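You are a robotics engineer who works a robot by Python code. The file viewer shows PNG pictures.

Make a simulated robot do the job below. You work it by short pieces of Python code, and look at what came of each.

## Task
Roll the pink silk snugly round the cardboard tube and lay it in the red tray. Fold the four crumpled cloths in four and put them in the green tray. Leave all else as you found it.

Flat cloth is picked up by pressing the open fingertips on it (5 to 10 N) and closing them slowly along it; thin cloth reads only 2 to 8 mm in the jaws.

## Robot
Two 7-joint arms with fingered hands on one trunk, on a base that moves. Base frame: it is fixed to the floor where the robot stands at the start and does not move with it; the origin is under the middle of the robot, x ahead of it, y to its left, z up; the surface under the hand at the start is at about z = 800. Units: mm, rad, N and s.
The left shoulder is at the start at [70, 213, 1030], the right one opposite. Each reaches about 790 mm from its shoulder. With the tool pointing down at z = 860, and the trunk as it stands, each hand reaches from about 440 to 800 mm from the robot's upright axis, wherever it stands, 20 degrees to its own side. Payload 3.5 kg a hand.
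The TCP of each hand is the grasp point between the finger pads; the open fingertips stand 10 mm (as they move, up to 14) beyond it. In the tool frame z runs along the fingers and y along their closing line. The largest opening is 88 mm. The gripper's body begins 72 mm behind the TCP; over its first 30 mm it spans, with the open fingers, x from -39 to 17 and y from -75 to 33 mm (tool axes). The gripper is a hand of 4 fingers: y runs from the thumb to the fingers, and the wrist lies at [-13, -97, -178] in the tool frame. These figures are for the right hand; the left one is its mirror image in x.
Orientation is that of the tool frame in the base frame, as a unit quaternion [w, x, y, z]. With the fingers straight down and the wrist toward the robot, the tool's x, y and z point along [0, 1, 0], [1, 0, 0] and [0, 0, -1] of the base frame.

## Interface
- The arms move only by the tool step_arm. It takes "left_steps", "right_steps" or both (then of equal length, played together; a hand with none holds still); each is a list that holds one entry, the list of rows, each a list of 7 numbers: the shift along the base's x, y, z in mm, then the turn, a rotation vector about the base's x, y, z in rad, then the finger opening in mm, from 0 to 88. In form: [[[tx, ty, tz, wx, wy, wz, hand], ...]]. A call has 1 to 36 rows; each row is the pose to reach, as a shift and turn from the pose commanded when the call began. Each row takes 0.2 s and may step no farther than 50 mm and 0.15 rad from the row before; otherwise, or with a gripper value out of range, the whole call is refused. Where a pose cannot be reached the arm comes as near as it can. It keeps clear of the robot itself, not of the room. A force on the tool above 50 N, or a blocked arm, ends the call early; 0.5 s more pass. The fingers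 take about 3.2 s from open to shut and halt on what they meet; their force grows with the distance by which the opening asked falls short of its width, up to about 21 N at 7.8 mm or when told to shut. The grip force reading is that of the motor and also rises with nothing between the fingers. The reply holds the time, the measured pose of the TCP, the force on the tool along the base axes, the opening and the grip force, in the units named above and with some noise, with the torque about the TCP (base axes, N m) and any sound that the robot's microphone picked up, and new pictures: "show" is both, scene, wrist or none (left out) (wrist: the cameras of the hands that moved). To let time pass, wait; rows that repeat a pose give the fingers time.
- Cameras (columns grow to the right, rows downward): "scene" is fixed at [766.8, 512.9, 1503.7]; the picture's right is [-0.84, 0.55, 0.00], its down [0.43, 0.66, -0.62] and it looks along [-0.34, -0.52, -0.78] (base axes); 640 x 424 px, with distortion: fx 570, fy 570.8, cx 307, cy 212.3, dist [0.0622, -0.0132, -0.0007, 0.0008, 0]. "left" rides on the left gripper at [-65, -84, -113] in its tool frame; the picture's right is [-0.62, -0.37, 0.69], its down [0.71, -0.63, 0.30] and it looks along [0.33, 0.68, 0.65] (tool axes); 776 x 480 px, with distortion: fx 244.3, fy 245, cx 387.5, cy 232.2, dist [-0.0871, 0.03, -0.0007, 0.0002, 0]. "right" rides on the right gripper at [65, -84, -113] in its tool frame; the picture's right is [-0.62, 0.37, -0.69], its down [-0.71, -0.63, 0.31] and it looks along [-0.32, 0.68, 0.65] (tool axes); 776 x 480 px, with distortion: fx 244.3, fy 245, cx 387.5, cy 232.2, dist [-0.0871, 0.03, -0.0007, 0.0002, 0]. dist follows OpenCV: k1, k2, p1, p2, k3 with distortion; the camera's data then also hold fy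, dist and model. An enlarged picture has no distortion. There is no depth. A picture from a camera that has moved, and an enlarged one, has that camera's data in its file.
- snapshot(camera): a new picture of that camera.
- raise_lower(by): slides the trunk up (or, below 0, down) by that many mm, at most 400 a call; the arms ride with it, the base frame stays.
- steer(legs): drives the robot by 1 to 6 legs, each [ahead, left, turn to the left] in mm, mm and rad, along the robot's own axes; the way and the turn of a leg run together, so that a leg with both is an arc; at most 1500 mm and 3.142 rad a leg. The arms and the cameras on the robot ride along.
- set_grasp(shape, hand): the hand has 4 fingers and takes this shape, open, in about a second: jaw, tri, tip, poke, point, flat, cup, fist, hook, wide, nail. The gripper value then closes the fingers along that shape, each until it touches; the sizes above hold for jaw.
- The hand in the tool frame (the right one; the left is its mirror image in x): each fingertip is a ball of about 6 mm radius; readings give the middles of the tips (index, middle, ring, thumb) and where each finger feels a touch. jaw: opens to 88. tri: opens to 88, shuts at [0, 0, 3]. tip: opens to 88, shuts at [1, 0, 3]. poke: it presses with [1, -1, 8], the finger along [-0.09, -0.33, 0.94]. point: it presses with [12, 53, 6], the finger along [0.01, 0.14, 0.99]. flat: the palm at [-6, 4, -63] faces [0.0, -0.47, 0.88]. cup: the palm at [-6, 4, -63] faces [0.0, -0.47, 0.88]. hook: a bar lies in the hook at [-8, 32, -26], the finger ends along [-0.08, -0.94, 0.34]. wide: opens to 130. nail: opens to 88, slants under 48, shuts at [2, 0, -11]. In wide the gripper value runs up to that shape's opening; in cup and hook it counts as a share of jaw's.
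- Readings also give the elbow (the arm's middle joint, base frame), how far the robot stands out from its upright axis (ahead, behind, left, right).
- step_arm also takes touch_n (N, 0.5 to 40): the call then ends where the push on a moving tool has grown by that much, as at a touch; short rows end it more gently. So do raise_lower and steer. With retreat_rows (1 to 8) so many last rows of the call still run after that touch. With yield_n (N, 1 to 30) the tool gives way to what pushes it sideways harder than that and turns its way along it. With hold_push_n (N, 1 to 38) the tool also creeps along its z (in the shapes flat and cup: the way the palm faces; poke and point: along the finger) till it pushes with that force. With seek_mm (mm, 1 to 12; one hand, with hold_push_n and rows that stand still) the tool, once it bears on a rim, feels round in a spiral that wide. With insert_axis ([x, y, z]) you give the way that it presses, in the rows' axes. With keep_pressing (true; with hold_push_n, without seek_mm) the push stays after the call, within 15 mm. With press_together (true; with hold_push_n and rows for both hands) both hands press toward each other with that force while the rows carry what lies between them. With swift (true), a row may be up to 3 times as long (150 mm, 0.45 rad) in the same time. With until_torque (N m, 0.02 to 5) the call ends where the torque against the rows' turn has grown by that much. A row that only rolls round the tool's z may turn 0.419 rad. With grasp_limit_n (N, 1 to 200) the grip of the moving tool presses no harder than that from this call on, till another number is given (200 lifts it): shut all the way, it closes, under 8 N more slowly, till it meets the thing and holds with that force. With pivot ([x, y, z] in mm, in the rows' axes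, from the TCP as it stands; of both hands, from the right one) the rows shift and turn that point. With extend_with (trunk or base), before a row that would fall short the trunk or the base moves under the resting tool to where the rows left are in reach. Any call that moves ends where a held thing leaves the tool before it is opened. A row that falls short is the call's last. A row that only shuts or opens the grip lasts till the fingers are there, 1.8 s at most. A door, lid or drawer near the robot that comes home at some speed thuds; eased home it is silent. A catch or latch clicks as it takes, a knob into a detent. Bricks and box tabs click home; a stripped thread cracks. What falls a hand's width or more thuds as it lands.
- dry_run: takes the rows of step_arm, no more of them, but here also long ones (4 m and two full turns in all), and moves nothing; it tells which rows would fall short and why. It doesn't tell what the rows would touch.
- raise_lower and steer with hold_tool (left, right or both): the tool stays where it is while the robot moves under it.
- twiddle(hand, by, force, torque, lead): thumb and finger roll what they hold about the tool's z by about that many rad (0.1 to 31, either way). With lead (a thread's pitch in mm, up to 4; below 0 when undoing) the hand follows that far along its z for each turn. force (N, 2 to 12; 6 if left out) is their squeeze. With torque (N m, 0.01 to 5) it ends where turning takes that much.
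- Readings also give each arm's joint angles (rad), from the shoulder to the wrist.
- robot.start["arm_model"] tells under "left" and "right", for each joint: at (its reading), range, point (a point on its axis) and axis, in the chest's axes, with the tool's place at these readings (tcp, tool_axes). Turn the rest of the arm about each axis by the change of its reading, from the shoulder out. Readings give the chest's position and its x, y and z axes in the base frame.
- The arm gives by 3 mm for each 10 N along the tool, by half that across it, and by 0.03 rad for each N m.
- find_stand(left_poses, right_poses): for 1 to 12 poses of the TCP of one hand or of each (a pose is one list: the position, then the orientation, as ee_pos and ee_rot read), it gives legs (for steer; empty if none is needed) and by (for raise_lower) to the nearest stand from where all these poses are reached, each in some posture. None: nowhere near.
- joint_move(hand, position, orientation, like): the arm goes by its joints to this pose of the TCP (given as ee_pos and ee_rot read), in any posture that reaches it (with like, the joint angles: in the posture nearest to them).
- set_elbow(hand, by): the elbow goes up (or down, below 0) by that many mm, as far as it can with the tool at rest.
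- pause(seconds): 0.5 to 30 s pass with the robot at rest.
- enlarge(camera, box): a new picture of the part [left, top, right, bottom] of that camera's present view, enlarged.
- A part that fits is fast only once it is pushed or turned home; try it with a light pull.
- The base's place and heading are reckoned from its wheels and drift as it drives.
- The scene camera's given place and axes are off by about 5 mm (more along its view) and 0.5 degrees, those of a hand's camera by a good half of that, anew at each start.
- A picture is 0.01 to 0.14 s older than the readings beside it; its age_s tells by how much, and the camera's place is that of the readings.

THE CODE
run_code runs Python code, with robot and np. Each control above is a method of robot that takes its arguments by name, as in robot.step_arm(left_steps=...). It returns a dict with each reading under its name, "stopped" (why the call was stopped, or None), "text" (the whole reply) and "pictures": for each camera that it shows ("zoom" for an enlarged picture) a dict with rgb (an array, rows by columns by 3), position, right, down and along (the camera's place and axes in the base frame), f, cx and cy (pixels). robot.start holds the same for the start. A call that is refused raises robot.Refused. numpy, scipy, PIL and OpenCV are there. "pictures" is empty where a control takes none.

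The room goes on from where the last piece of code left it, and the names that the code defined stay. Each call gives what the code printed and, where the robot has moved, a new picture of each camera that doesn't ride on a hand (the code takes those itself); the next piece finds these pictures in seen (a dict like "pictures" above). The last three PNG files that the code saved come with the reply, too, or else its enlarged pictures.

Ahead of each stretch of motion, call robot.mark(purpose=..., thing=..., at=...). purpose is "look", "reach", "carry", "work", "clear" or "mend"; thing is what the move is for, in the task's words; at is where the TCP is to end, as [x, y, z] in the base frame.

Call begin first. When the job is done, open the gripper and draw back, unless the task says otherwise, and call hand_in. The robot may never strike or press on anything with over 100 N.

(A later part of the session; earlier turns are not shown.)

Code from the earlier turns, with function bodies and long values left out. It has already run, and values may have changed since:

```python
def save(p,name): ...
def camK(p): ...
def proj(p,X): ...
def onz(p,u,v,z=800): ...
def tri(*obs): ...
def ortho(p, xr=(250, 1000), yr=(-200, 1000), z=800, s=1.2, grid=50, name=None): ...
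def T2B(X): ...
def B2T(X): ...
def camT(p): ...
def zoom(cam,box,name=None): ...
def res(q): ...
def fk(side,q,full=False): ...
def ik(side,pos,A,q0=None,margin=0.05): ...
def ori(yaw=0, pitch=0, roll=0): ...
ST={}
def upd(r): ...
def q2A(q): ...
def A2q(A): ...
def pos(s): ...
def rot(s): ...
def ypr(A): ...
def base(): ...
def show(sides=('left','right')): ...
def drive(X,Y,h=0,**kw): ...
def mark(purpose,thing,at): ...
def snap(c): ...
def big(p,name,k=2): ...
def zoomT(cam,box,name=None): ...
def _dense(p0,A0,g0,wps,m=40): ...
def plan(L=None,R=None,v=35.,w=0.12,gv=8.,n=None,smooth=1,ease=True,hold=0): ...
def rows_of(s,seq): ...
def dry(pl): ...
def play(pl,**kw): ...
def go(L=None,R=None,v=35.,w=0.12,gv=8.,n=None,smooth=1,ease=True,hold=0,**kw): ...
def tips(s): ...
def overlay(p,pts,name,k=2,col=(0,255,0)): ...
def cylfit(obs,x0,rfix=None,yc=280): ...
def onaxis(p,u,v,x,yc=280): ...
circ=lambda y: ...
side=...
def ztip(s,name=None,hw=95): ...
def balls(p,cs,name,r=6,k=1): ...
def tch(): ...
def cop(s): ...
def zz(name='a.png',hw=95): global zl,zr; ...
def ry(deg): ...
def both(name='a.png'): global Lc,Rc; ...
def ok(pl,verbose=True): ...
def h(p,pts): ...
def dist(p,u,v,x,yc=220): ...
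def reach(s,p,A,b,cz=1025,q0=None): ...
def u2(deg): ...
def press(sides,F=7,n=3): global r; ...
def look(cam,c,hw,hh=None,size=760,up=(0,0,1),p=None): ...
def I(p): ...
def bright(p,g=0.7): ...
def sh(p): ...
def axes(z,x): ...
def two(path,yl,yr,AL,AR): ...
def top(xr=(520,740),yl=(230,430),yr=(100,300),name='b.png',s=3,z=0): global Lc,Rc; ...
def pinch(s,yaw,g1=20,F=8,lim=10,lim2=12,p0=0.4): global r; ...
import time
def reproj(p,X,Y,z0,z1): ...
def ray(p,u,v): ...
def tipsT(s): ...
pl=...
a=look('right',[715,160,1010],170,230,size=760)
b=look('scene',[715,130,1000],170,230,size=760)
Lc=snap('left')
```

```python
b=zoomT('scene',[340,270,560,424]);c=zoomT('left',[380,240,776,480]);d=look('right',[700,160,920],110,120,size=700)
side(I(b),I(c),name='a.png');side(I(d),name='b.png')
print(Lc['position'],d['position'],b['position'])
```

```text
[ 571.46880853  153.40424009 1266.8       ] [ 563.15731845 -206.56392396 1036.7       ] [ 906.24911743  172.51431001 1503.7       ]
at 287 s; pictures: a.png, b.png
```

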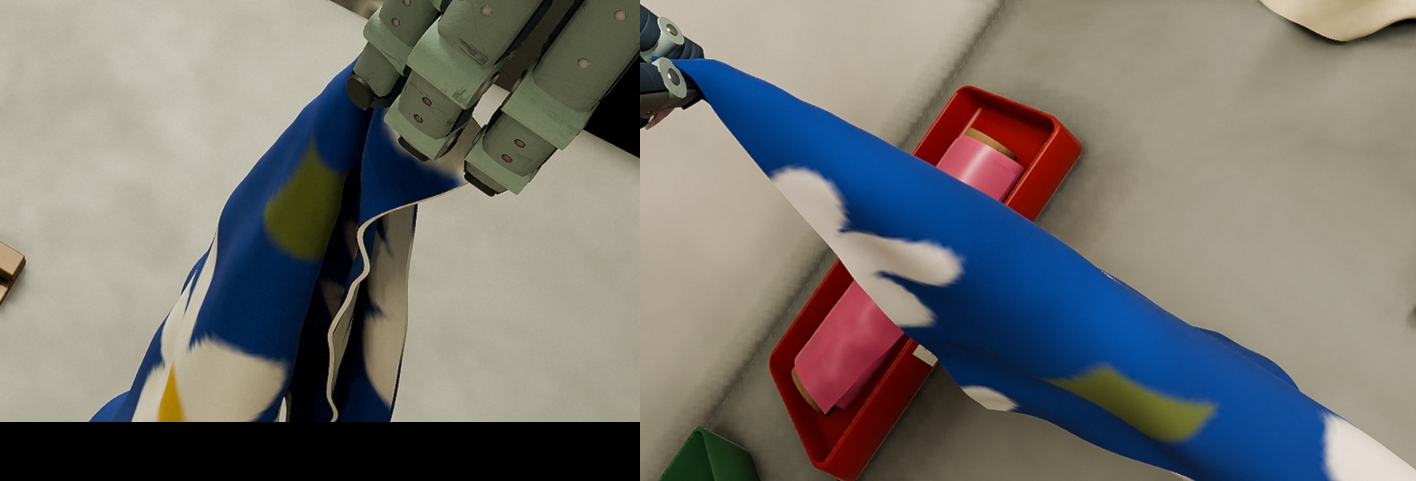

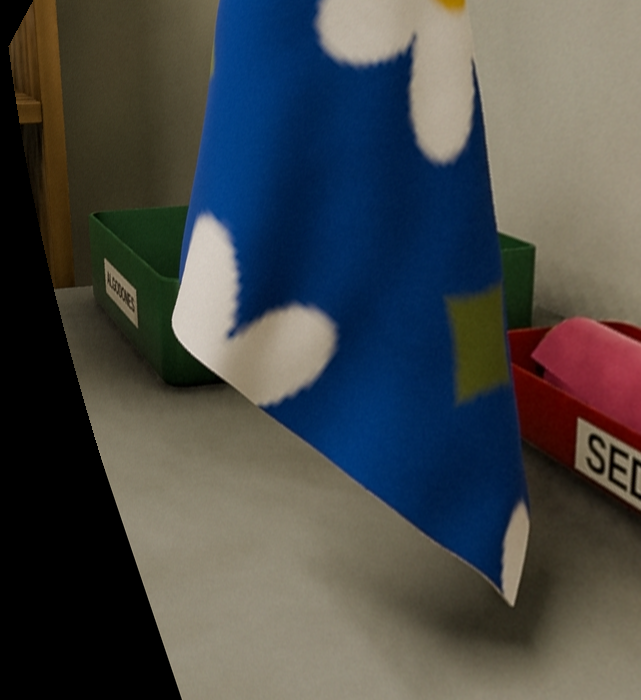

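```python
b_=base();ql=ST['left_joint angles'];qr=ST['right_joint angles']
for P in ([715,200,1210],[730,280,1210],[740,340,1210]):
  for az in (0,20,40,60):
    out=[]
    for el,up in ((-30,90),(0,90),(-45,50)):
        z=u2(az)*np.cos(np.radians(el))+[0,0,np.sin(np.radians(el))]
        x=np.array([0,0,1.])*np.sin(np.radians(up))+u2(az+90)*np.cos(np.radians(up))
        e,q=reach('left',P,axes(z,x),b_,q0=ql);out.append((e,q[[1,4,5,6]].tolist()))
    print(P,az,out)
for P in ([660,200,940],[680,260,940]):
  for az in (20,40,60):
    print('R',P,az,reach('right',P,axes(u2(az),[0,0,1]),b_,q0=qr),reach('right',P,axes(u2(az)+[0,0,-.5],[0,0,1]),b_,q0=qr)[0])
print(ST['trunk travel left (down, up)'])
```

```text
[715, 200, 1210] 0 [(0.0, [0.19, 0.36, -0.26, -1.55]), (0.0, [0.18, 0.26, 0.45, -1.75]), (0.0, [0.13, 0.72, 0.04, -0.65])]
[715, 200, 1210] 20 [(0.0, [-0.02, 0.71, -0.24, -1.33]), (0.0, [-0.07, 0.87, 0.39, -1.38]), (0.0, [-0.16, 1.05, -0.07, -0.44])]
[715, 200, 1210] 40 [(0.0, [-0.31, 1.04, -0.37, -1.23]), (0.0, [-0.35, 1.32, 0.25, -1.33]), (17.7, [-0.35, 1.42, -0.06, -0.47])]
[715, 200, 1210] 60 [(37.5, [-0.35, 1.42, -0.17, -1.27]), (51.4, [-0.35, 1.42, 0.18, -1.36]), (70.6, [-0.35, 1.42, -0.17, -0.31])]
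[730, 280, 1210] 0 [(0.0, [0.4, 0.36, -0.3, -1.71]), (0.0, [0.47, 0.18, 0.4, -2.02]), (0.0, [0.37, 0.67, 0.06, -0.8])]
[730, 280, 1210] 20 [(0.0, [0.21, 0.69, -0.19, -1.45]), (0.0, [0.18, 0.76, 0.47, -1.52]), (0.0, [0.08, 1.0, 0.03, -0.5])]
[730, 280, 1210] 40 [(0.0, [-0.05, 1.0, -0.24, -1.27]), (0.0, [-0.15, 1.17, 0.28, -1.25]), (0.0, [-0.25, 1.26, -0.16, -0.38])]
[730, 280, 1210] 60 [(0.7, [-0.35, 1.42, -0.29, -1.35]), (15.4, [-0.35, 1.42, 0.12, -1.28]), (34.4, [-0.35, 1.42, -0.23, -0.34])]
[740, 340, 1210] 0 [(0.0, [0.55, 0.36, -0.36, -1.83]), (0.0, [0.7, 0.17, 0.31, -2.22]), (0.0, [0.54, 0.64, 0.04, -0.94])]
[740, 340, 1210] 20 [(0.0, [0.37, 0.68, -0.18, -1.58]), (0.0, [0.39, 0.66, 0.5, -1.71]), (0.0, [0.26, 0.96, 0.08, -0.6])]
[740, 340, 1210] 40 [(0.0, [0.12, 0.98, -0.17, -1.34]), (0.0, [0.03, 1.11, 0.38, -1.3]), (0.0, [-0.06, 1.23, -0.05, -0.39])]
[740, 340, 1210] 60 [(0.0, [-0.21, 1.15, -0.37, -1.18]), (0.0, [-0.34, 1.28, 0.06, -1.17]), (8.7, [-0.35, 1.42, -0.26, -0.37])]
R [660, 200, 940] 20 (0.0, array([ 0.07, -0.21,  2.11,  2.4 , -1.42,  0.18, -2.61])) 3.2
R [660, 200, 940] 40 (21.1, array([ 0.29,  0.25,  2.02,  2.46, -1.42,  0.56, -2.21])) 31.1
R [660, 200, 940] 60 (18.0, array([ 1.5 ,  0.83,  0.75,  2.46, -1.42,  0.69, -1.  ])) 32.4
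R [680, 260, 940] 20 (45.9, array([ 1.63,  0.41,  1.19,  2.29, -0.  ,  1.96,  0.35])) 13.0
R [680, 260, 940] 40 (0.0, array([1.8 , 0.38, 1.01, 2.38, 0.09, 1.9 , 0.6 ])) 0.0
R [680, 260, 940] 60 (0.0, array([ 1.08,  0.66,  1.34,  2.4 , -1.31,  0.89, -1.32])) 0.0
[-586.0, 254.0]
at 287 s; pictures: none, as the robot has not moved
```

```python
def tdown(az,el=-30,up=90):
    z=u2(az)*np.cos(np.radians(el))+[0,0,np.sin(np.radians(el))]
    return axes(z,np.array([0,0,1.])*np.sin(np.radians(up))+u2(az+90)*np.cos(np.radians(up)))
for P in ([760,220,1210],[770,250,1210],[790,250,1210]):
    print(P,[reach('left',P,tdown(az),b_,q0=ql)[0] for az in (30,40,50,60)])
for P in ([700,180,940],[720,220,940],[740,220,940]):
    print('R',P,[[reach('right',P,ori(y,0,ro),b_,q0=qr)[0] for y in (-90,-70,-50)] for ro in (45,60,75)])
pl=plan(L=[([745,205,1215],tdown(15,-45,50),0),([765,235,1210],tdown(40),0)],R=[([640,40,1000],ori(-50,0,65),40)],v=30,w=0.1)
print(ok(pl),len(pl['left']))
```

```text
[760, 220, 1210] [0.0, 0.0, 9.9, 33.6]
[770, 250, 1210] [0.0, 0.0, 0.0, 21.0]
[790, 250, 1210] [0.0, 0.0, 2.3, 24.8]
R [700, 180, 940] [[0.0, 0.0, 0.0], [6.8, 0.0, 0.0], [70.8, 15.5, 8.2]]
R [720, 220, 940] [[3.9, 0.0, 0.0], [19.0, 0.0, 0.0], [72.4, 16.8, 0.0]]
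R [740, 220, 940] [[4.2, 0.0, 0.0], [17.5, 0.0, 0.0], [63.8, 8.1, 0.0]]
right hand would fall short: row 9, 10, 11, 12, 13, 14 (row 9: joint 4 at its end (1 is at the shoulder); short by 11.0 mm and 0.035 rad; the last pose is in reach with the trunk moved by -150.0 mm; with extend_with the robot looks for a place from which the rows are in reach)
False 14
at 287 s; pictures: scene
```

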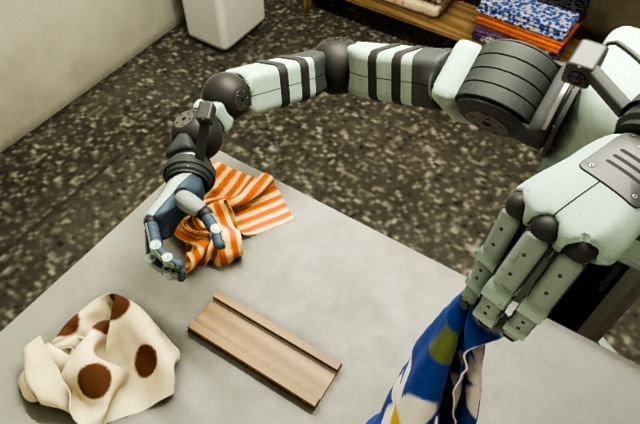

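```python
mark('work','blue cloth',[765,225,1210])
pl=plan(L=[([745,200,1215],tdown(15,-45,50),0),([765,225,1210],tdown(40),0)],v=30,w=0.1)
if ok(pl):
    r=play(pl);show(['left'])
    a=look('right',[765,225,1010],170,230,size=760);Lc=snap('left')
    side(I(a),I(Lc),name='a.png')
```

```text
t 290.0 stopped: None base [215.384 276.308   0.007] chest z 1023.7
  left [ 765.4  224.5 1209.6] [-49.9  -0.2  59.9] F [0.4 0.5 0.3] w 0.0 g 12.2 q [ 2.75 -0.26  1.07  1.07  1.11 -0.26 -1.42]
at 292 s; pictures: scene, a.png
```

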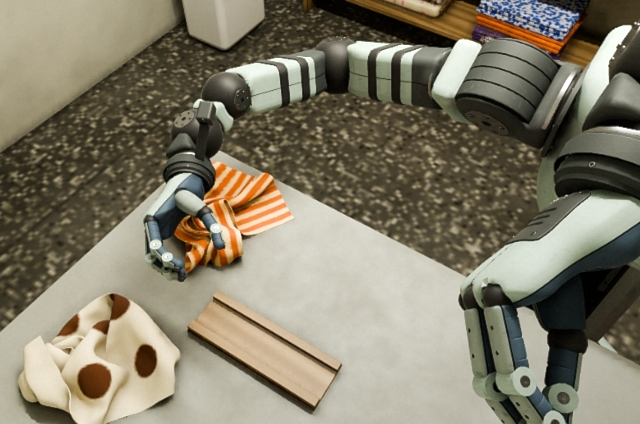

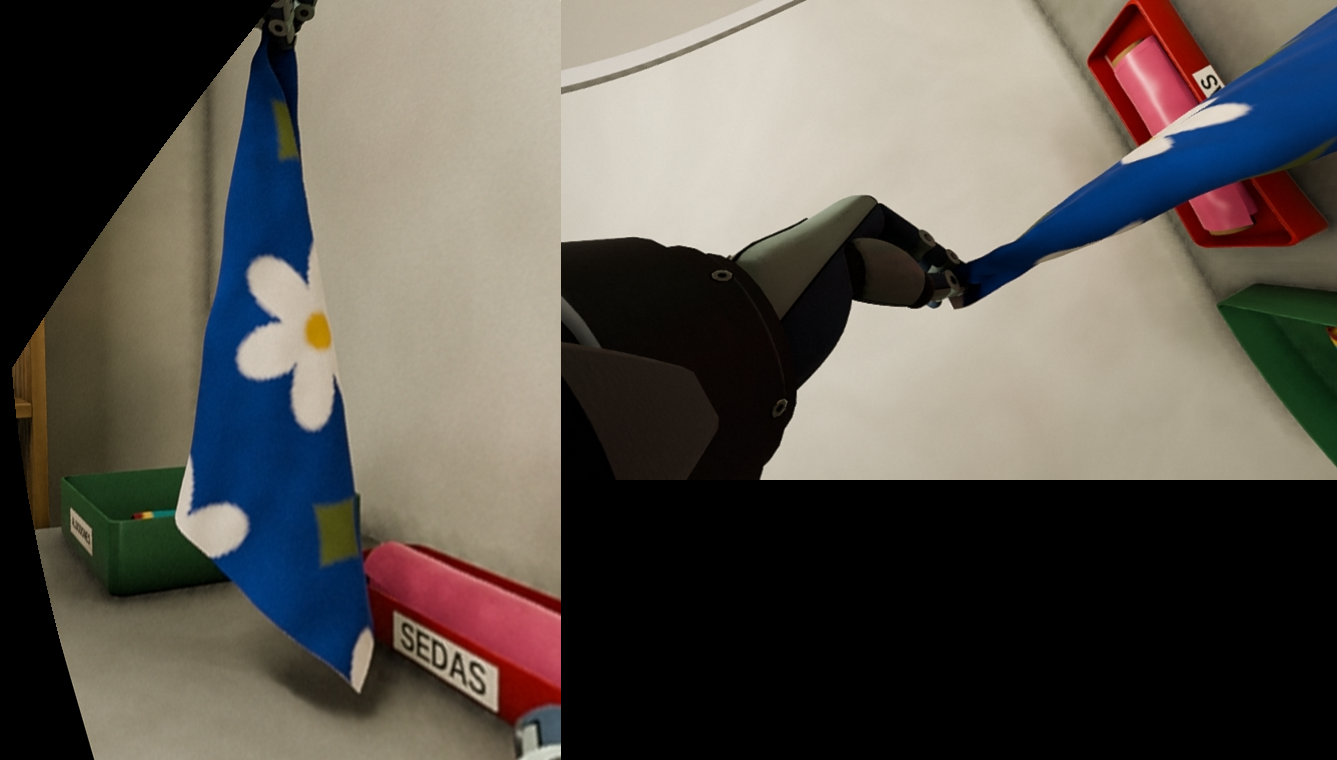

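```python
ql=ST['left_joint angles'];qr=ST['right_joint angles']
qL0=[2.6,0.1,1.1,1.4,1.0,0.3,0.9]
for P in ([760,240,1205],[780,280,1205],[760,320,1205]):
  for yaw in (50,70,90,110):
    print(P,yaw,[[reach('left',P,ori(yaw,p,ro),b_,q0=qL0)[0] for ro in (-30,-50,-70)] for p in (-25,-10,10)])
for P in ([710,220,935],[730,250,935],[710,290,935]):
    print('R',P,[[reach('right',P,ori(y,0,ro),b_,q0=[1.9,.5,1,2.2,0,1.5,.5])[0] for y in (-110,-90,-70,-50)] for ro in (45,60,75)])
```

```text
[760, 240, 1205] 50 [[0.0, 0.0, 0.0], [7.6, 0.0, 0.0], [11.0, 0.0, 0.0]]
[760, 240, 1205] 70 [[0.0, 0.0, 0.0], [38.8, 4.2, 0.0], [52.5, 16.5, 0.0]]
[760, 240, 1205] 90 [[13.9, 27.0, 22.5], [71.3, 46.4, 36.4], [96.0, 67.1, 51.0]]
[760, 240, 1205] 110 [[38.1, 57.5, 72.2], [71.8, 85.9, 88.7], [117.3, 117.4, 105.3]]
[780, 280, 1205] 50 [[0.0, 0.0, 0.0], [0.0, 0.0, 0.0], [0.0, 0.0, 0.0]]
[780, 280, 1205] 70 [[0.0, 0.0, 0.0], [28.5, 0.0, 0.0], [39.8, 1.6, 0.0]]
[780, 280, 1205] 90 [[0.0, 0.0, 7.9], [61.6, 33.5, 20.7], [83.1, 52.1, 34.7]]
[780, 280, 1205] 110 [[23.2, 34.2, 57.4], [57.3, 63.3, 73.2], [100.8, 102.6, 89.2]]
[760, 320, 1205] 50 [[0.0, 0.0, 0.0], [0.0, 0.0, 0.0], [0.0, 0.0, 0.0]]
[760, 320, 1205] 70 [[0.0, 0.0, 0.0], [10.1, 0.0, 0.0], [19.8, 0.0, 0.0]]
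[760, 320, 1205] 90 [[0.0, 0.0, 0.0], [42.4, 13.6, 1.5], [63.4, 32.8, 17.2]]
[760, 320, 1205] 110 [[0.0, 7.4, 37.5], [33.3, 38.3, 53.9], [75.8, 81.6, 71.1]]
R [710, 220, 935] [[36.3, 4.3, 0.0, 0.0], [52.3, 20.6, 0.0, 0.0], [132.4, 76.1, 20.6, 0.0]]
R [730, 250, 935] [[50.9, 16.7, 0.0, 0.0], [65.0, 30.0, 0.0, 0.0], [131.3, 73.3, 17.5, 0.0]]
R [710, 290, 935] [[66.9, 33.5, 0.0, 0.0], [82.0, 47.0, 12.5, 0.0], [148.2, 88.5, 32.4, 0.0]]
at 292 s; pictures: none, as the robot has not moved
```

```python
mark('work','blue cloth',[780,285,1208])
pl=plan(L=[([770,275,1212],ori(0,-5,10),0),([778,285,1210],ori(45,-15,-25),0),([780,285,1208],ori(85,-25,-40),0)],v=30,w=0.14)
if ok(pl):
    r=play(pl);show(['left'])
    time.sleep(1.5)
    a=look('right',[780,285,1010],170,230,size=760);a2=look('right',[750,285,930],110,110,size=760);Lc=snap('left')
    side(I(a),I(a2),I(Lc),name='a.png')
```

```text
left hand would fall short: row 2, 3, 4, 5, 6, 7, 8, 9, 10, 11, 12, 13, 14, 15, 16, 17, 18, 19, 20, 21, 22, 23, 24 (row 2: the arm would meet the robot's body; short by 5.0 mm and 0.122 rad; the last pose is in reach with the trunk moved by 100.0 mm; with extend_with the robot looks for a place from which the rows are in reach)
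at 292 s; pictures: scene
```

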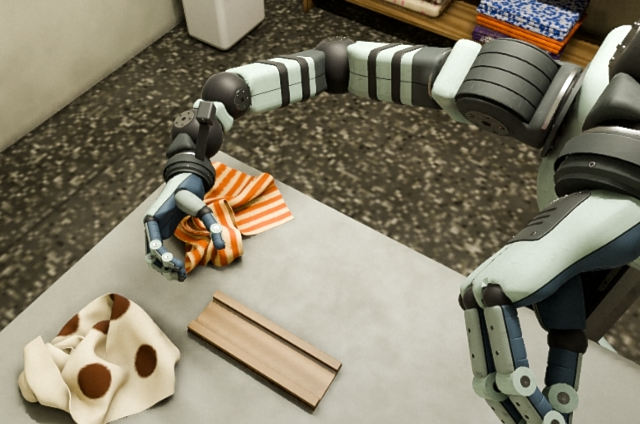

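```python
cands={
'a':[([760,290,1208],ori(-20,20,10),0),([770,310,1205],ori(20,10,-40),0),([775,310,1205],ori(55,-10,-60),0),([780,310,1205],ori(80,-25,-60),0)],
'b':[([760,290,1208],ori(-20,20,10),0),([770,300,1205],ori(20,10,-45),0),([775,300,1205],ori(55,-10,-75),0),([780,300,1205],ori(80,-25,-80),0)],
'c':[([760,310,1208],ori(-20,20,10),0),([770,340,1205],ori(20,10,-40),0),([775,340,1205],ori(55,-10,-55),0),([780,340,1205],ori(85,-25,-55),0)]}
for k,w_ in cands.items():
    pl=plan(L=w_,v=30,w=0.14);print(k,len(pl['left']),ok(pl))
```

```text
a 25 True
left hand would fall short: row 25, 26 (row 25: joint 1, 7 at its end (1 is at the shoulder); short by 1.0 mm and 1.187 rad; another posture of the arm reaches the last pose; with extend_with the robot looks for a place from which the rows are in reach)
b 26 False
c 25 True
at 292 s; pictures: scene
```

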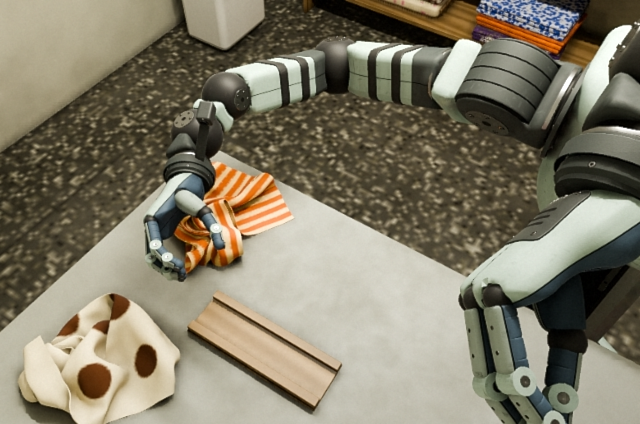

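```python
mark('work','blue cloth',[780,310,1205])
r=go(L=cands['a'],v=30,w=0.14);show(['left'])
time.sleep(1.5)
a=look('right',[780,310,1010],170,230,size=760);a2=look('right',[750,310,930],110,110,size=760);Lc=snap('left')
side(I(a),I(a2),I(Lc),name='a.png')
```

```text
t 297.8 stopped: None base [215.384 276.308   0.007] chest z 1022.5
  left [ 779.8  311.3 1204.2] [ 80.1 -24.8 -59.5] F [ 1.2  0.7 -1. ] w 0.0 g 12.4 q [ 2.76 -0.13  0.96  1.15  1.35 -0.46  1.47]
at 301 s; pictures: scene
```

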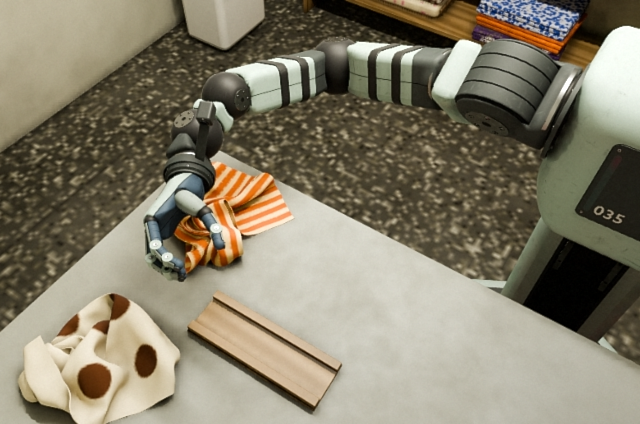

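```python
a=look('right',[780,310,1010],170,230,size=760);a2=look('right',[750,310,930],110,110,size=760);Lc=snap('left')
side(I(a),I(a2),name='b.png');side(I(Lc),name='c.png')
```

```text
at 301 s; pictures: b.png, c.png
```

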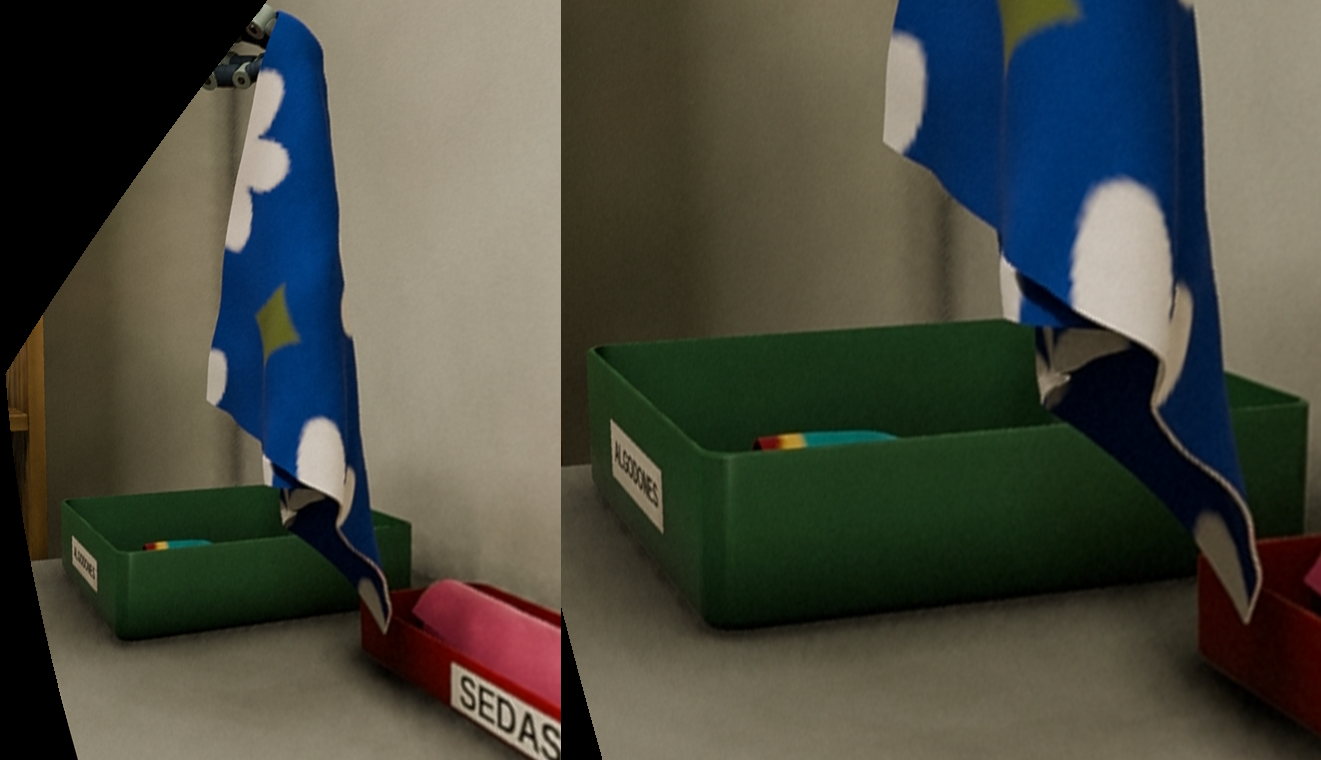

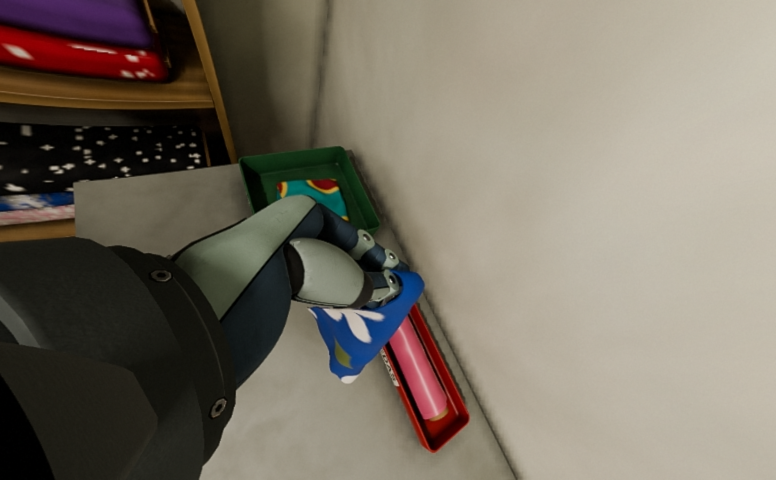

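```python
c=zoomT('left',[285,270,405,390]);side(I(c),I(a2),name='a.png');print(c['rgb'].shape,c['position'])
```

```text
(481, 776, 3) [ 711.87406612  294.02196174 1343.        ]
at 301 s; pictures: a.png
```

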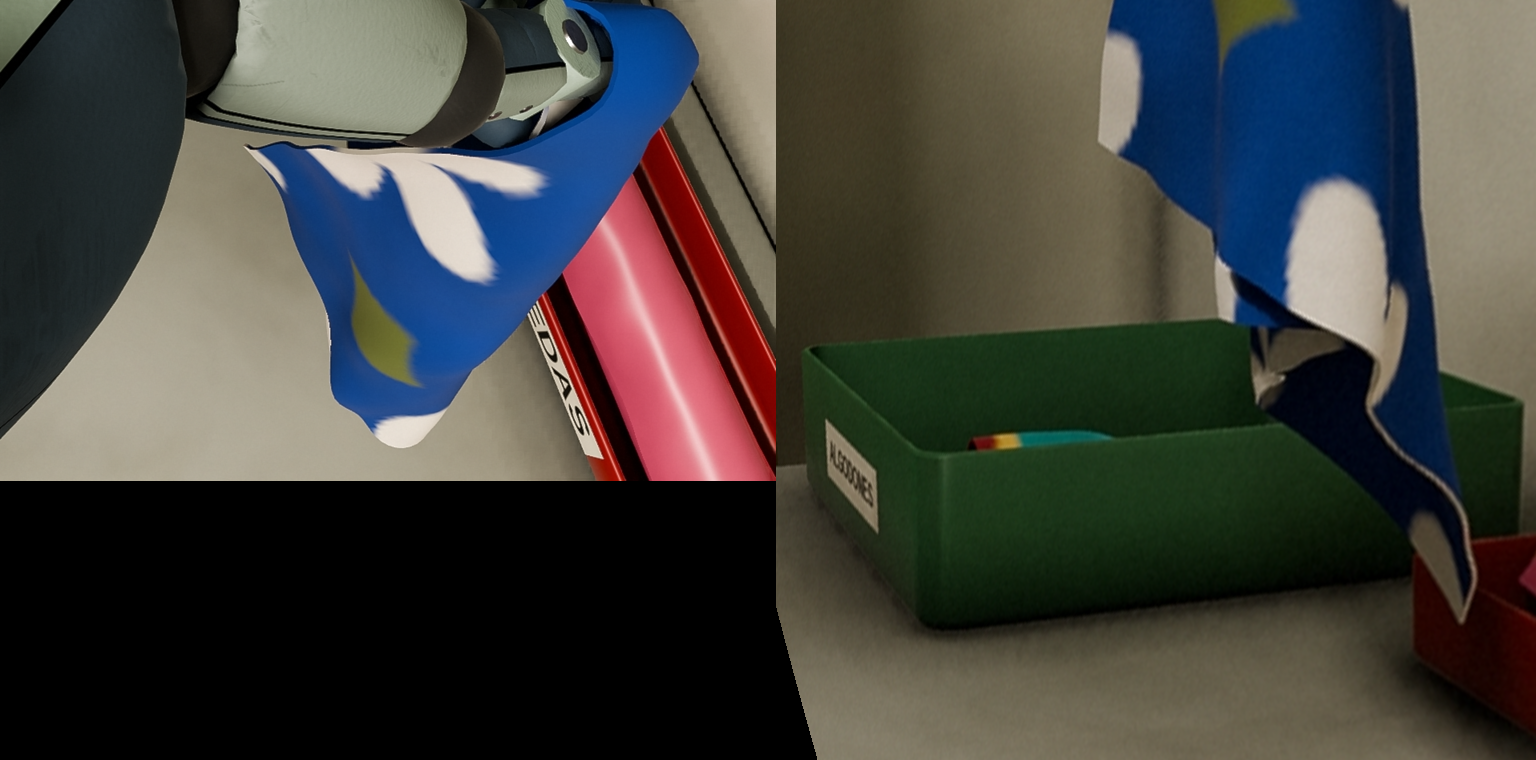

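```python
C2=tri((c,246,147),(a2,1099-776,142));print('corner',C2)
print('white on lower edge',tri((c,285,190),(a2,1118-776,155)))
print('lower edge 2',tri((c,327,315),(a2,1213-776,231)))
print('petal fold',tri((c,400,447),(a2,1345-776,340)))
print('olive tip',tri((c,351,255),(a2,1222-776,58)))
print('daisy edge low',tri((c,310,149),(a,226,247)))
print('daisy edge top',tri((c,440,153),(a,262,70)))
```

```text
corner (array([742.6, 343.3, 996.5]), [1.3, 1.3])
white on lower edge (array([746.7, 326.1, 994. ]), [2.5, 2.5])
lower edge 2 (array([753.3, 281. , 976. ]), [2.5, 2.5])
petal fold (array([766.3, 227.9, 953.4]), [4.2, 4.2])
olive tip (array([ 761.1,  295.3, 1021.9]), [2.8, 2.8])
daisy edge low (array([ 748.8,  323.4, 1090. ]), [1.2, 1.2])
daisy edge top (array([ 758.3,  301.2, 1188.9]), [6.1, 6.1])
at 301 s; pictures: none, as the robot has not moved
```

```python
for dy in (0,-30):
  for yaw,ro in ((10,-35),(25,-35),(25,-25),(35,-30)):
    A2=ori(yaw,0,ro)
    R_=[([660,40,1000],ori(0,0,35),36),([665,240+dy,1010],ori(yaw,0,-10),32),([700,365+dy,1012],A2,30),([736,372+dy,1010],A2,30),([743,326+dy,1008],A2,30)]
    pl=plan(R=R_,L=[([780,311+dy,1204],None,0)] if dy else None,v=35,w=0.14)
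    print(dy,yaw,ro,len(pl['right']),ok(pl))
```

```text
right hand would fall short: row 17, 18, 19, 20, 21 (row 17: the arm would meet the robot's body; short by 29.0 mm and 0.105 rad; the last pose is in reach with the trunk moved by 200.0 mm; with extend_with the robot looks for a place from which the rows are in reach)
0 10 -35 21 False
right hand would fall short: row 18, 19, 20, 21 (row 18: the arm would meet the robot's body; short by 29.0 mm and 0.087 rad; the last pose is in reach with the trunk moved by 100.0 mm; with extend_with the robot looks for a place from which the rows are in reach)
0 25 -35 21 False
right hand would fall short: row 18 (row 18: the arm would meet the robot's body; short by 9.0 mm and 0.017 rad; another posture of the arm reaches the last pose; with extend_with the robot looks for a place from which the rows are in reach)
0 25 -25 21 False
0 35 -30 22 True
right hand would fall short: row 17, 18, 19, 20, 21 (row 17: the arm would meet the robot's body; short by 14.0 mm and 0.052 rad; the last pose is in reach with the trunk moved by 250.0 mm; with extend_with the robot looks for a place from which the rows are in reach)
-30 10 -35 21 False
right hand would fall short: row 18, 19 (row 18: the arm would meet the robot's body; short by 10.0 mm and 0.035 rad; another posture of the arm reaches the last pose; with extend_with the robot looks for a place from which the rows are in reach)
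-30 25 -35 21 False
-30 25 -25 21 True
-30 35 -30 22 True
at 301 s; pictures: scene
```

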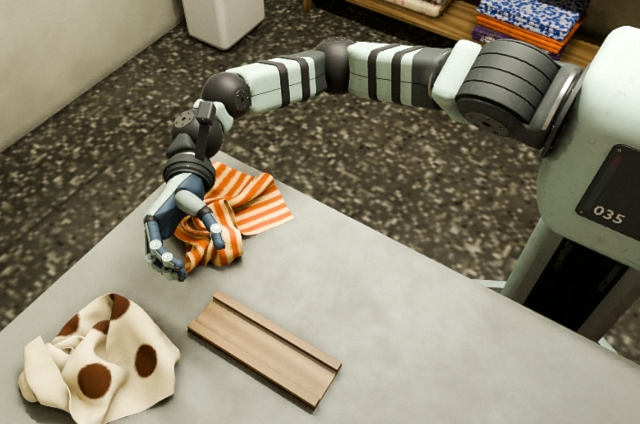

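```python
A2=ori(35,0,-30)
mark('reach','blue cloth',[730,372,1010])
pl=plan(R=[([660,40,1000],ori(0,0,35),36),([660,240,1010],ori(35,0,-10),32),([690,362,1012],A2,30),([728,374,1010],A2,30)],v=35,w=0.14)
if ok(pl):
    r=play(pl);show()
    d=look('right',[745,340,1005],60,60,size=650);c=zoomT('left',[255,250,375,370])
    side(I(d),I(c),name='d.png')
```

```text
t 306.5 stopped: None base [215.384 276.308   0.007] chest z 1023.4
  left [ 779.7  312.4 1204.7] [ 80.  -24.9 -59.6] F [ 1.2  0.6 -0.9] w 0.0 g 12.2 q [ 2.76 -0.14  0.96  1.15  1.35 -0.46  1.48]
  right [ 729.   373.9 1009.1] [ 35.    0.2 -30. ] F [ 0.4 -0.2  0.4] w 30.2 g 0.1 q [ 2.42 -0.26  1.28  1.3   1.27 -0.11 -0.78]
at 309 s; pictures: scene, d.png
```

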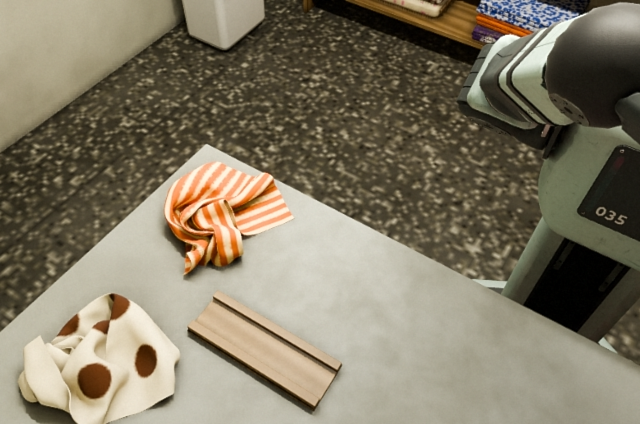

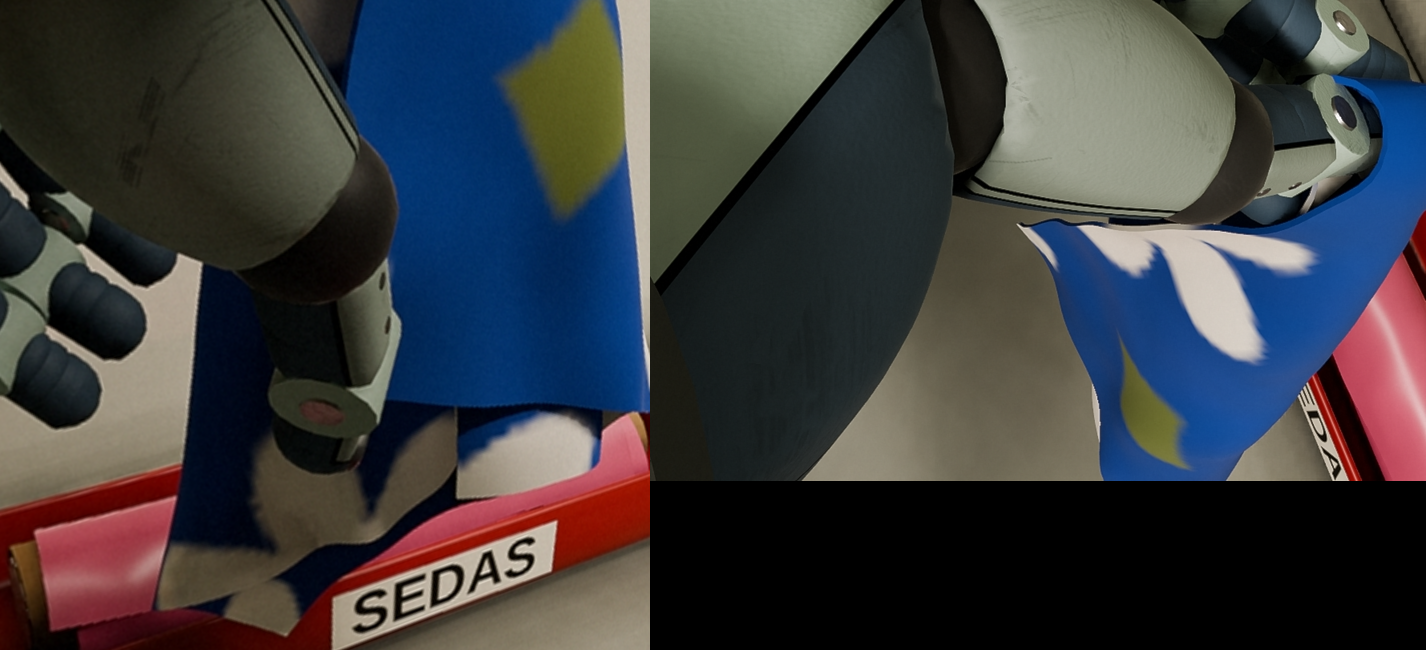

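```python
for P in ([742.6,343.3,996.5],[744.7,336.6,1028],[746,333,1050],[746.7,326,994],[761,295.3,1022]): print(P,proj(d,np.array(P)).round(0))
print('olive tip',tri((d,560,220),(a2,1222-776,58)),tri((d,560,220),(c,1120-650,330)))
print('c4',tri((d,458,497),(a2,1220-776,319)))
print('far lobe',tri((d,157,608),(a2,1256-776,405)))
print(d['position'])
for P in tipsT('right'): print(P.round(0),proj(d,P).round(0))
```

```text
[742.6, 343.3, 996.5] [315. 375.]
[744.7, 336.6, 1028] [343. 202.]
[746, 333, 1050] [358.  73.]
[746.7, 326, 994] [384. 361.]
[761, 295.3, 1022] [477. 188.]
olive tip (array([ 755.5,  277.4, 1018.5]), [4.4, 4.4]) (array([ 753.1,  291.4, 1018.2]), [9.4, 9.4])
c4 (array([762.6, 295.1, 947.7]), [2.2, 2.2])
far lobe (array([802.1, 359.4, 908.9]), [0.4, 0.4])
[ 595.62912764  418.64978479 1074.1       ]
[ 746.  388. 1004.] [ 64. 381.]
[ 752.  379. 1011.] [106. 319.]
[ 757.  370. 1021.] [141. 249.]
[ 711.  360. 1006.] [314. 420.]
at 309 s; pictures: none, as the robot has not moved
```

```python
mark('reach','blue cloth',[744,326,1008])
r=go(R=[([737,352,1009],A2,30),([744,326,1008],A2,26)],v=20);show(['right'])
d=look('right',[745,330,1005],55,55,size=650);c=zoomT('left',[255,250,375,370])
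side(I(d),I(c),name='d.png')
```

```text
t 310.6 stopped: None base [215.384 276.308   0.007] chest z 1023.4
  right [ 743.7  325.7 1008.3] [ 35.1  -0.3 -30. ] F [ 0.6 -0.1  0.5] w 25.4 g 0.0 q [ 2.41 -0.1   1.25  1.44  1.24 -0.08 -0.81]
at 311 s; pictures: scene, d.png
```

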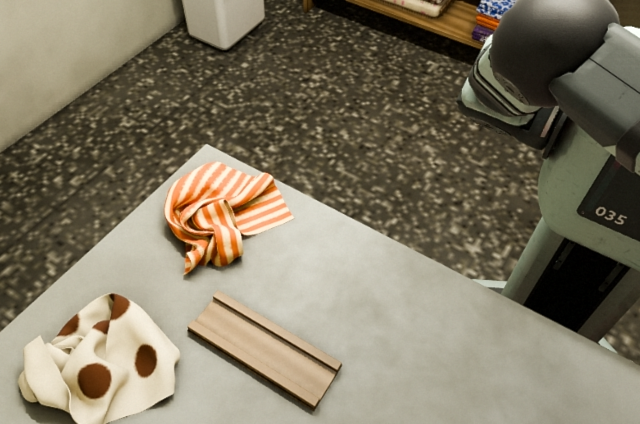

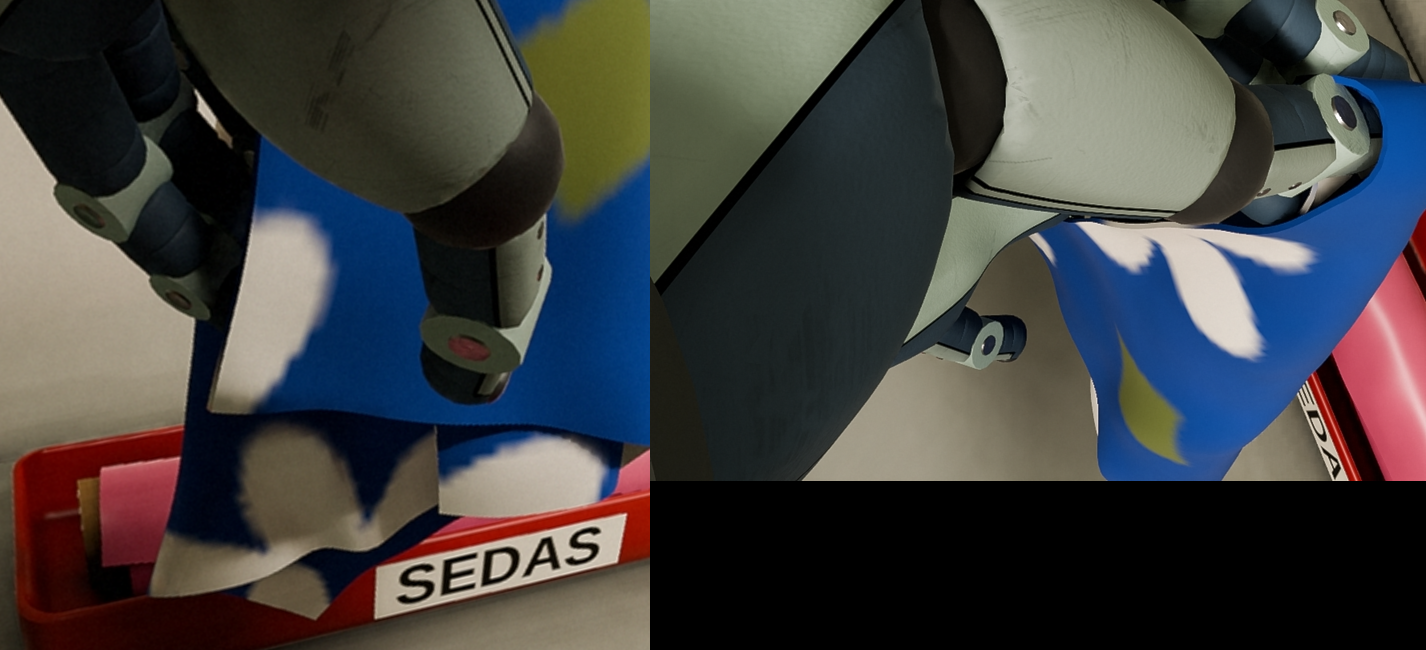

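```python
r=go(R=[(None,None,0)],gv=7,ease=False,hold=1,grasp_limit_n=12);show(['right'])
L_=[([770,325,1195],ori(60,-18,-50),0),([735,355,1165],ori(30,-5,-30),0),([690,385,1125],ori(0,8,-5),0)]
R_=[([700,305,1025],ori(60,0,-30),0),([675,235,1065],ori(88,0,-28),0),([690,170,1125],ori(110,0,-25),0)]
pl=plan(L=L_,R=R_,v=25,w=0.12)
print([round(float(np.linalg.norm(l[0]-q[0]))) for l,q in zip(pl['left'],pl['right'])])
print(ok(pl))
d=look('right',[745,330,1005],55,55,size=500);side(I(d),name='e.png')
```

```text
t 314.5 stopped: None base [215.384 276.308   0.007] chest z 1023.4
  right [ 743.6  326.  1008.3] [ 35.1  -0.3 -30. ] F [ 0.5 -0.1  0.7] w 0.0 g 11.9 q [ 2.41 -0.1   1.25  1.43  1.24 -0.08 -0.81]
[197, 192, 188, 185, 178, 171, 166, 164, 164, 165, 167, 169, 176, 185, 198, 209, 215]
True
at 315 s; pictures: scene, e.png
```

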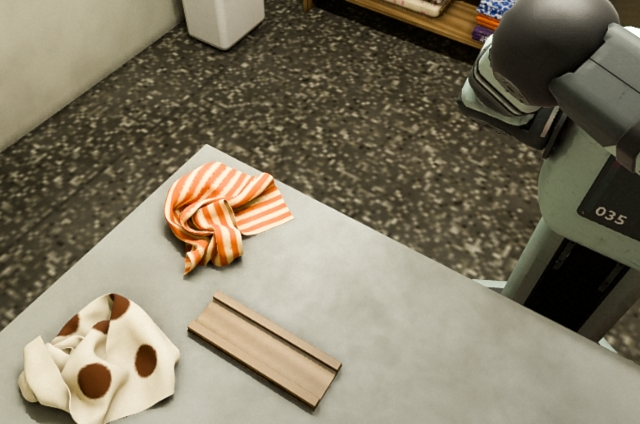

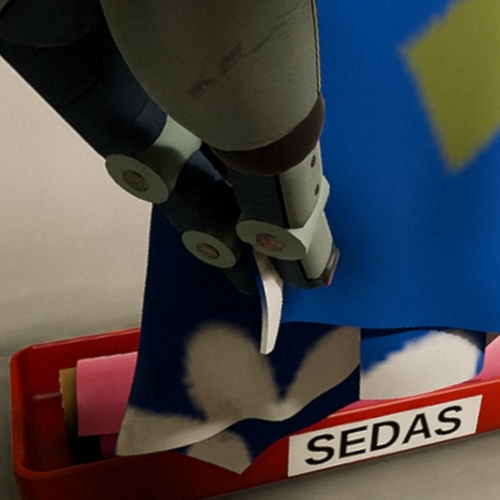

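```python
mark('work','blue cloth',[690,170,1125])
r=play(pl);show()
both('a.png')
```

```text
t 318.4 stopped: None base [215.384 276.308   0.007] chest z 1023.4
  left [ 689.7  384.1 1125.7] [ 0.3  8.3 -5.4] F [ 0.7 -1.5 -0.1] w 0.0 g 12.2 q [ 2.83  0.45  1.09  1.79  1.15 -0.37 -0.19]
  right [ 689.4  169.8 1125. ] [110.1   0.1 -25.1] F [ 0.2  2.  -0.5] w 0.0 g 11.9 q [ 2.55  0.64  1.18  1.46  0.88 -1.07 -2.21]
at 320 s; pictures: scene, a.png
```

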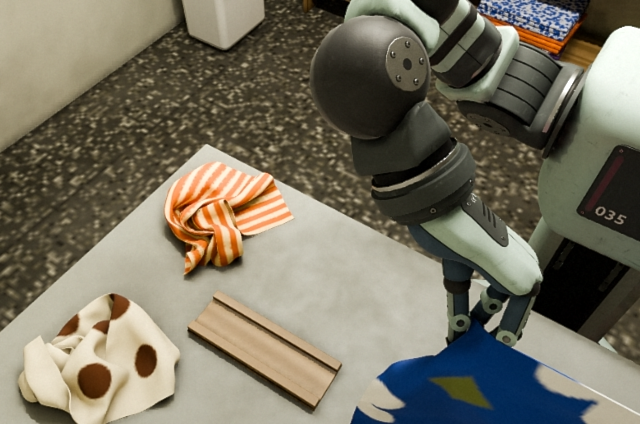

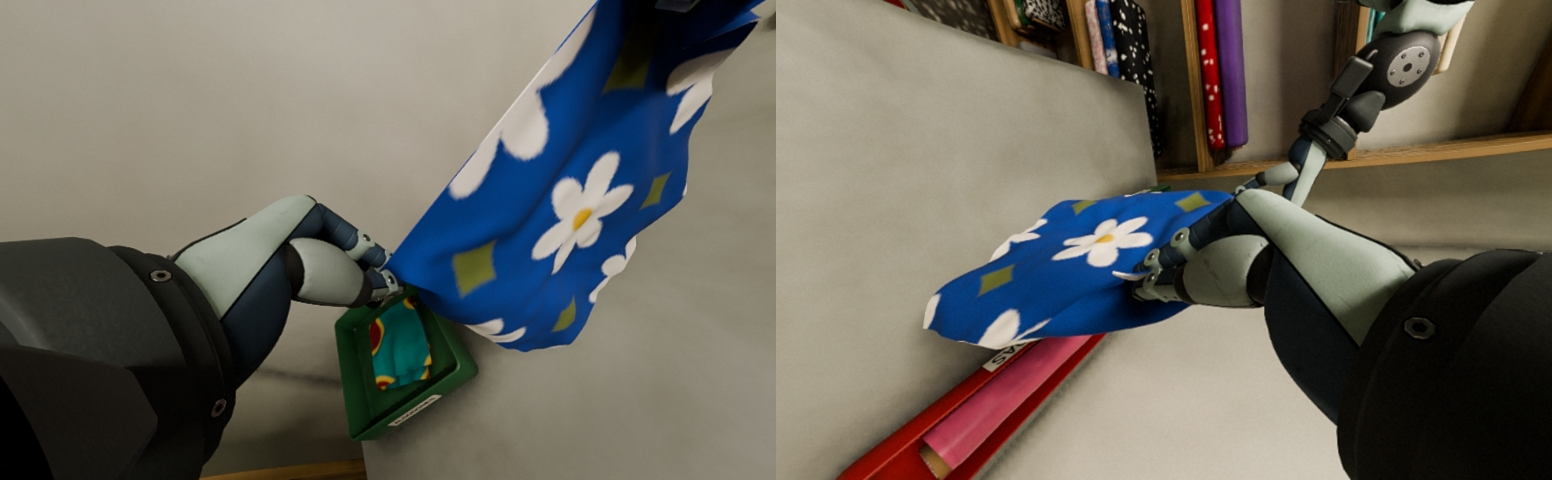

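```python
a=look('left',[710,280,960],190,170,size=800);b=look('right',[720,280,940],170,150,size=800)
side(I(a),I(b),name='a.png');print(a['position'],b['position'])
side(I(zoomT('scene',[330,270,640,424])),name='b.png')
```

```text
[ 591.46058264  329.49086357 1231.8       ] [ 618.46326758   55.02105648 1199.6       ]
at 320 s; pictures: a.png, b.png
```

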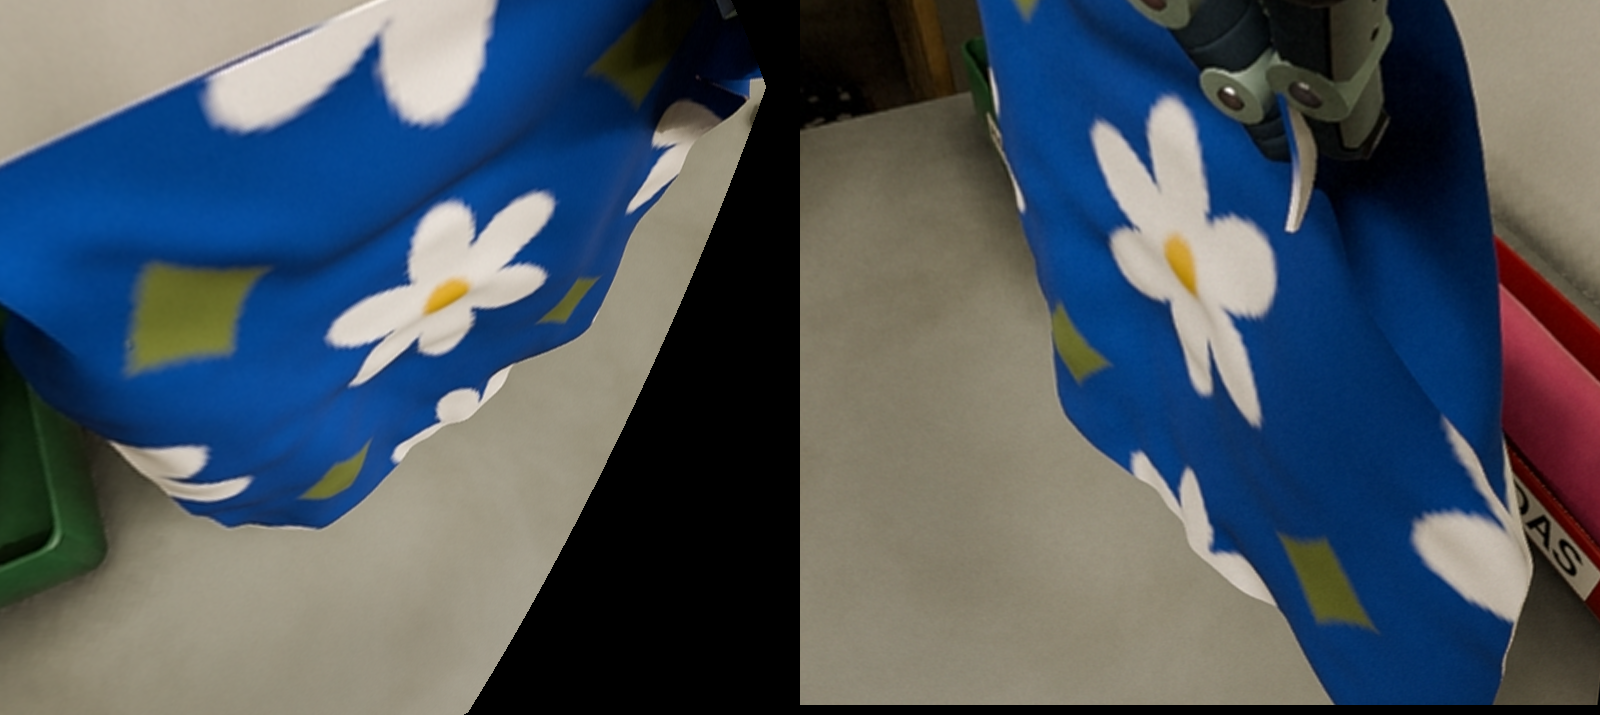

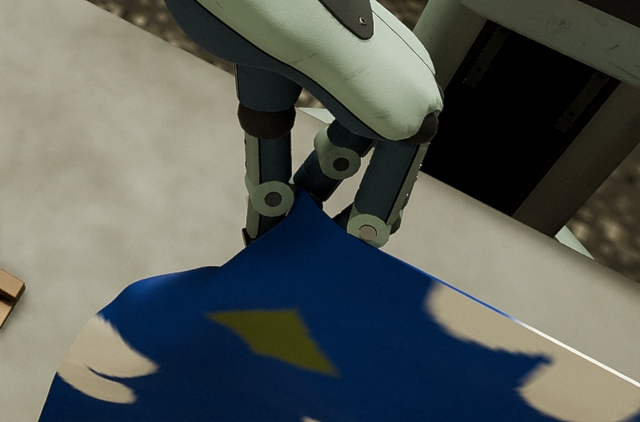

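```python
b=look('right',[720,260,920],190,190,size=800)
side(I(a),I(b),name='a.png')
S=sh(snap('scene'))
for z in (880,950): print(z,[onz(S,u,423,z).round(0) for u in (300,400,500,600,639)])
```

```text
880 [array([739.,  47., 880.]), array([680., 136., 880.]), array([620., 224., 880.]), array([560., 310., 880.]), array([537., 343., 880.])]
950 [array([758.,  60., 950.]), array([705., 139., 950.]), array([652., 217., 950.]), array([599., 294., 950.]), array([579., 323., 950.])]
at 320 s; pictures: a.png
```

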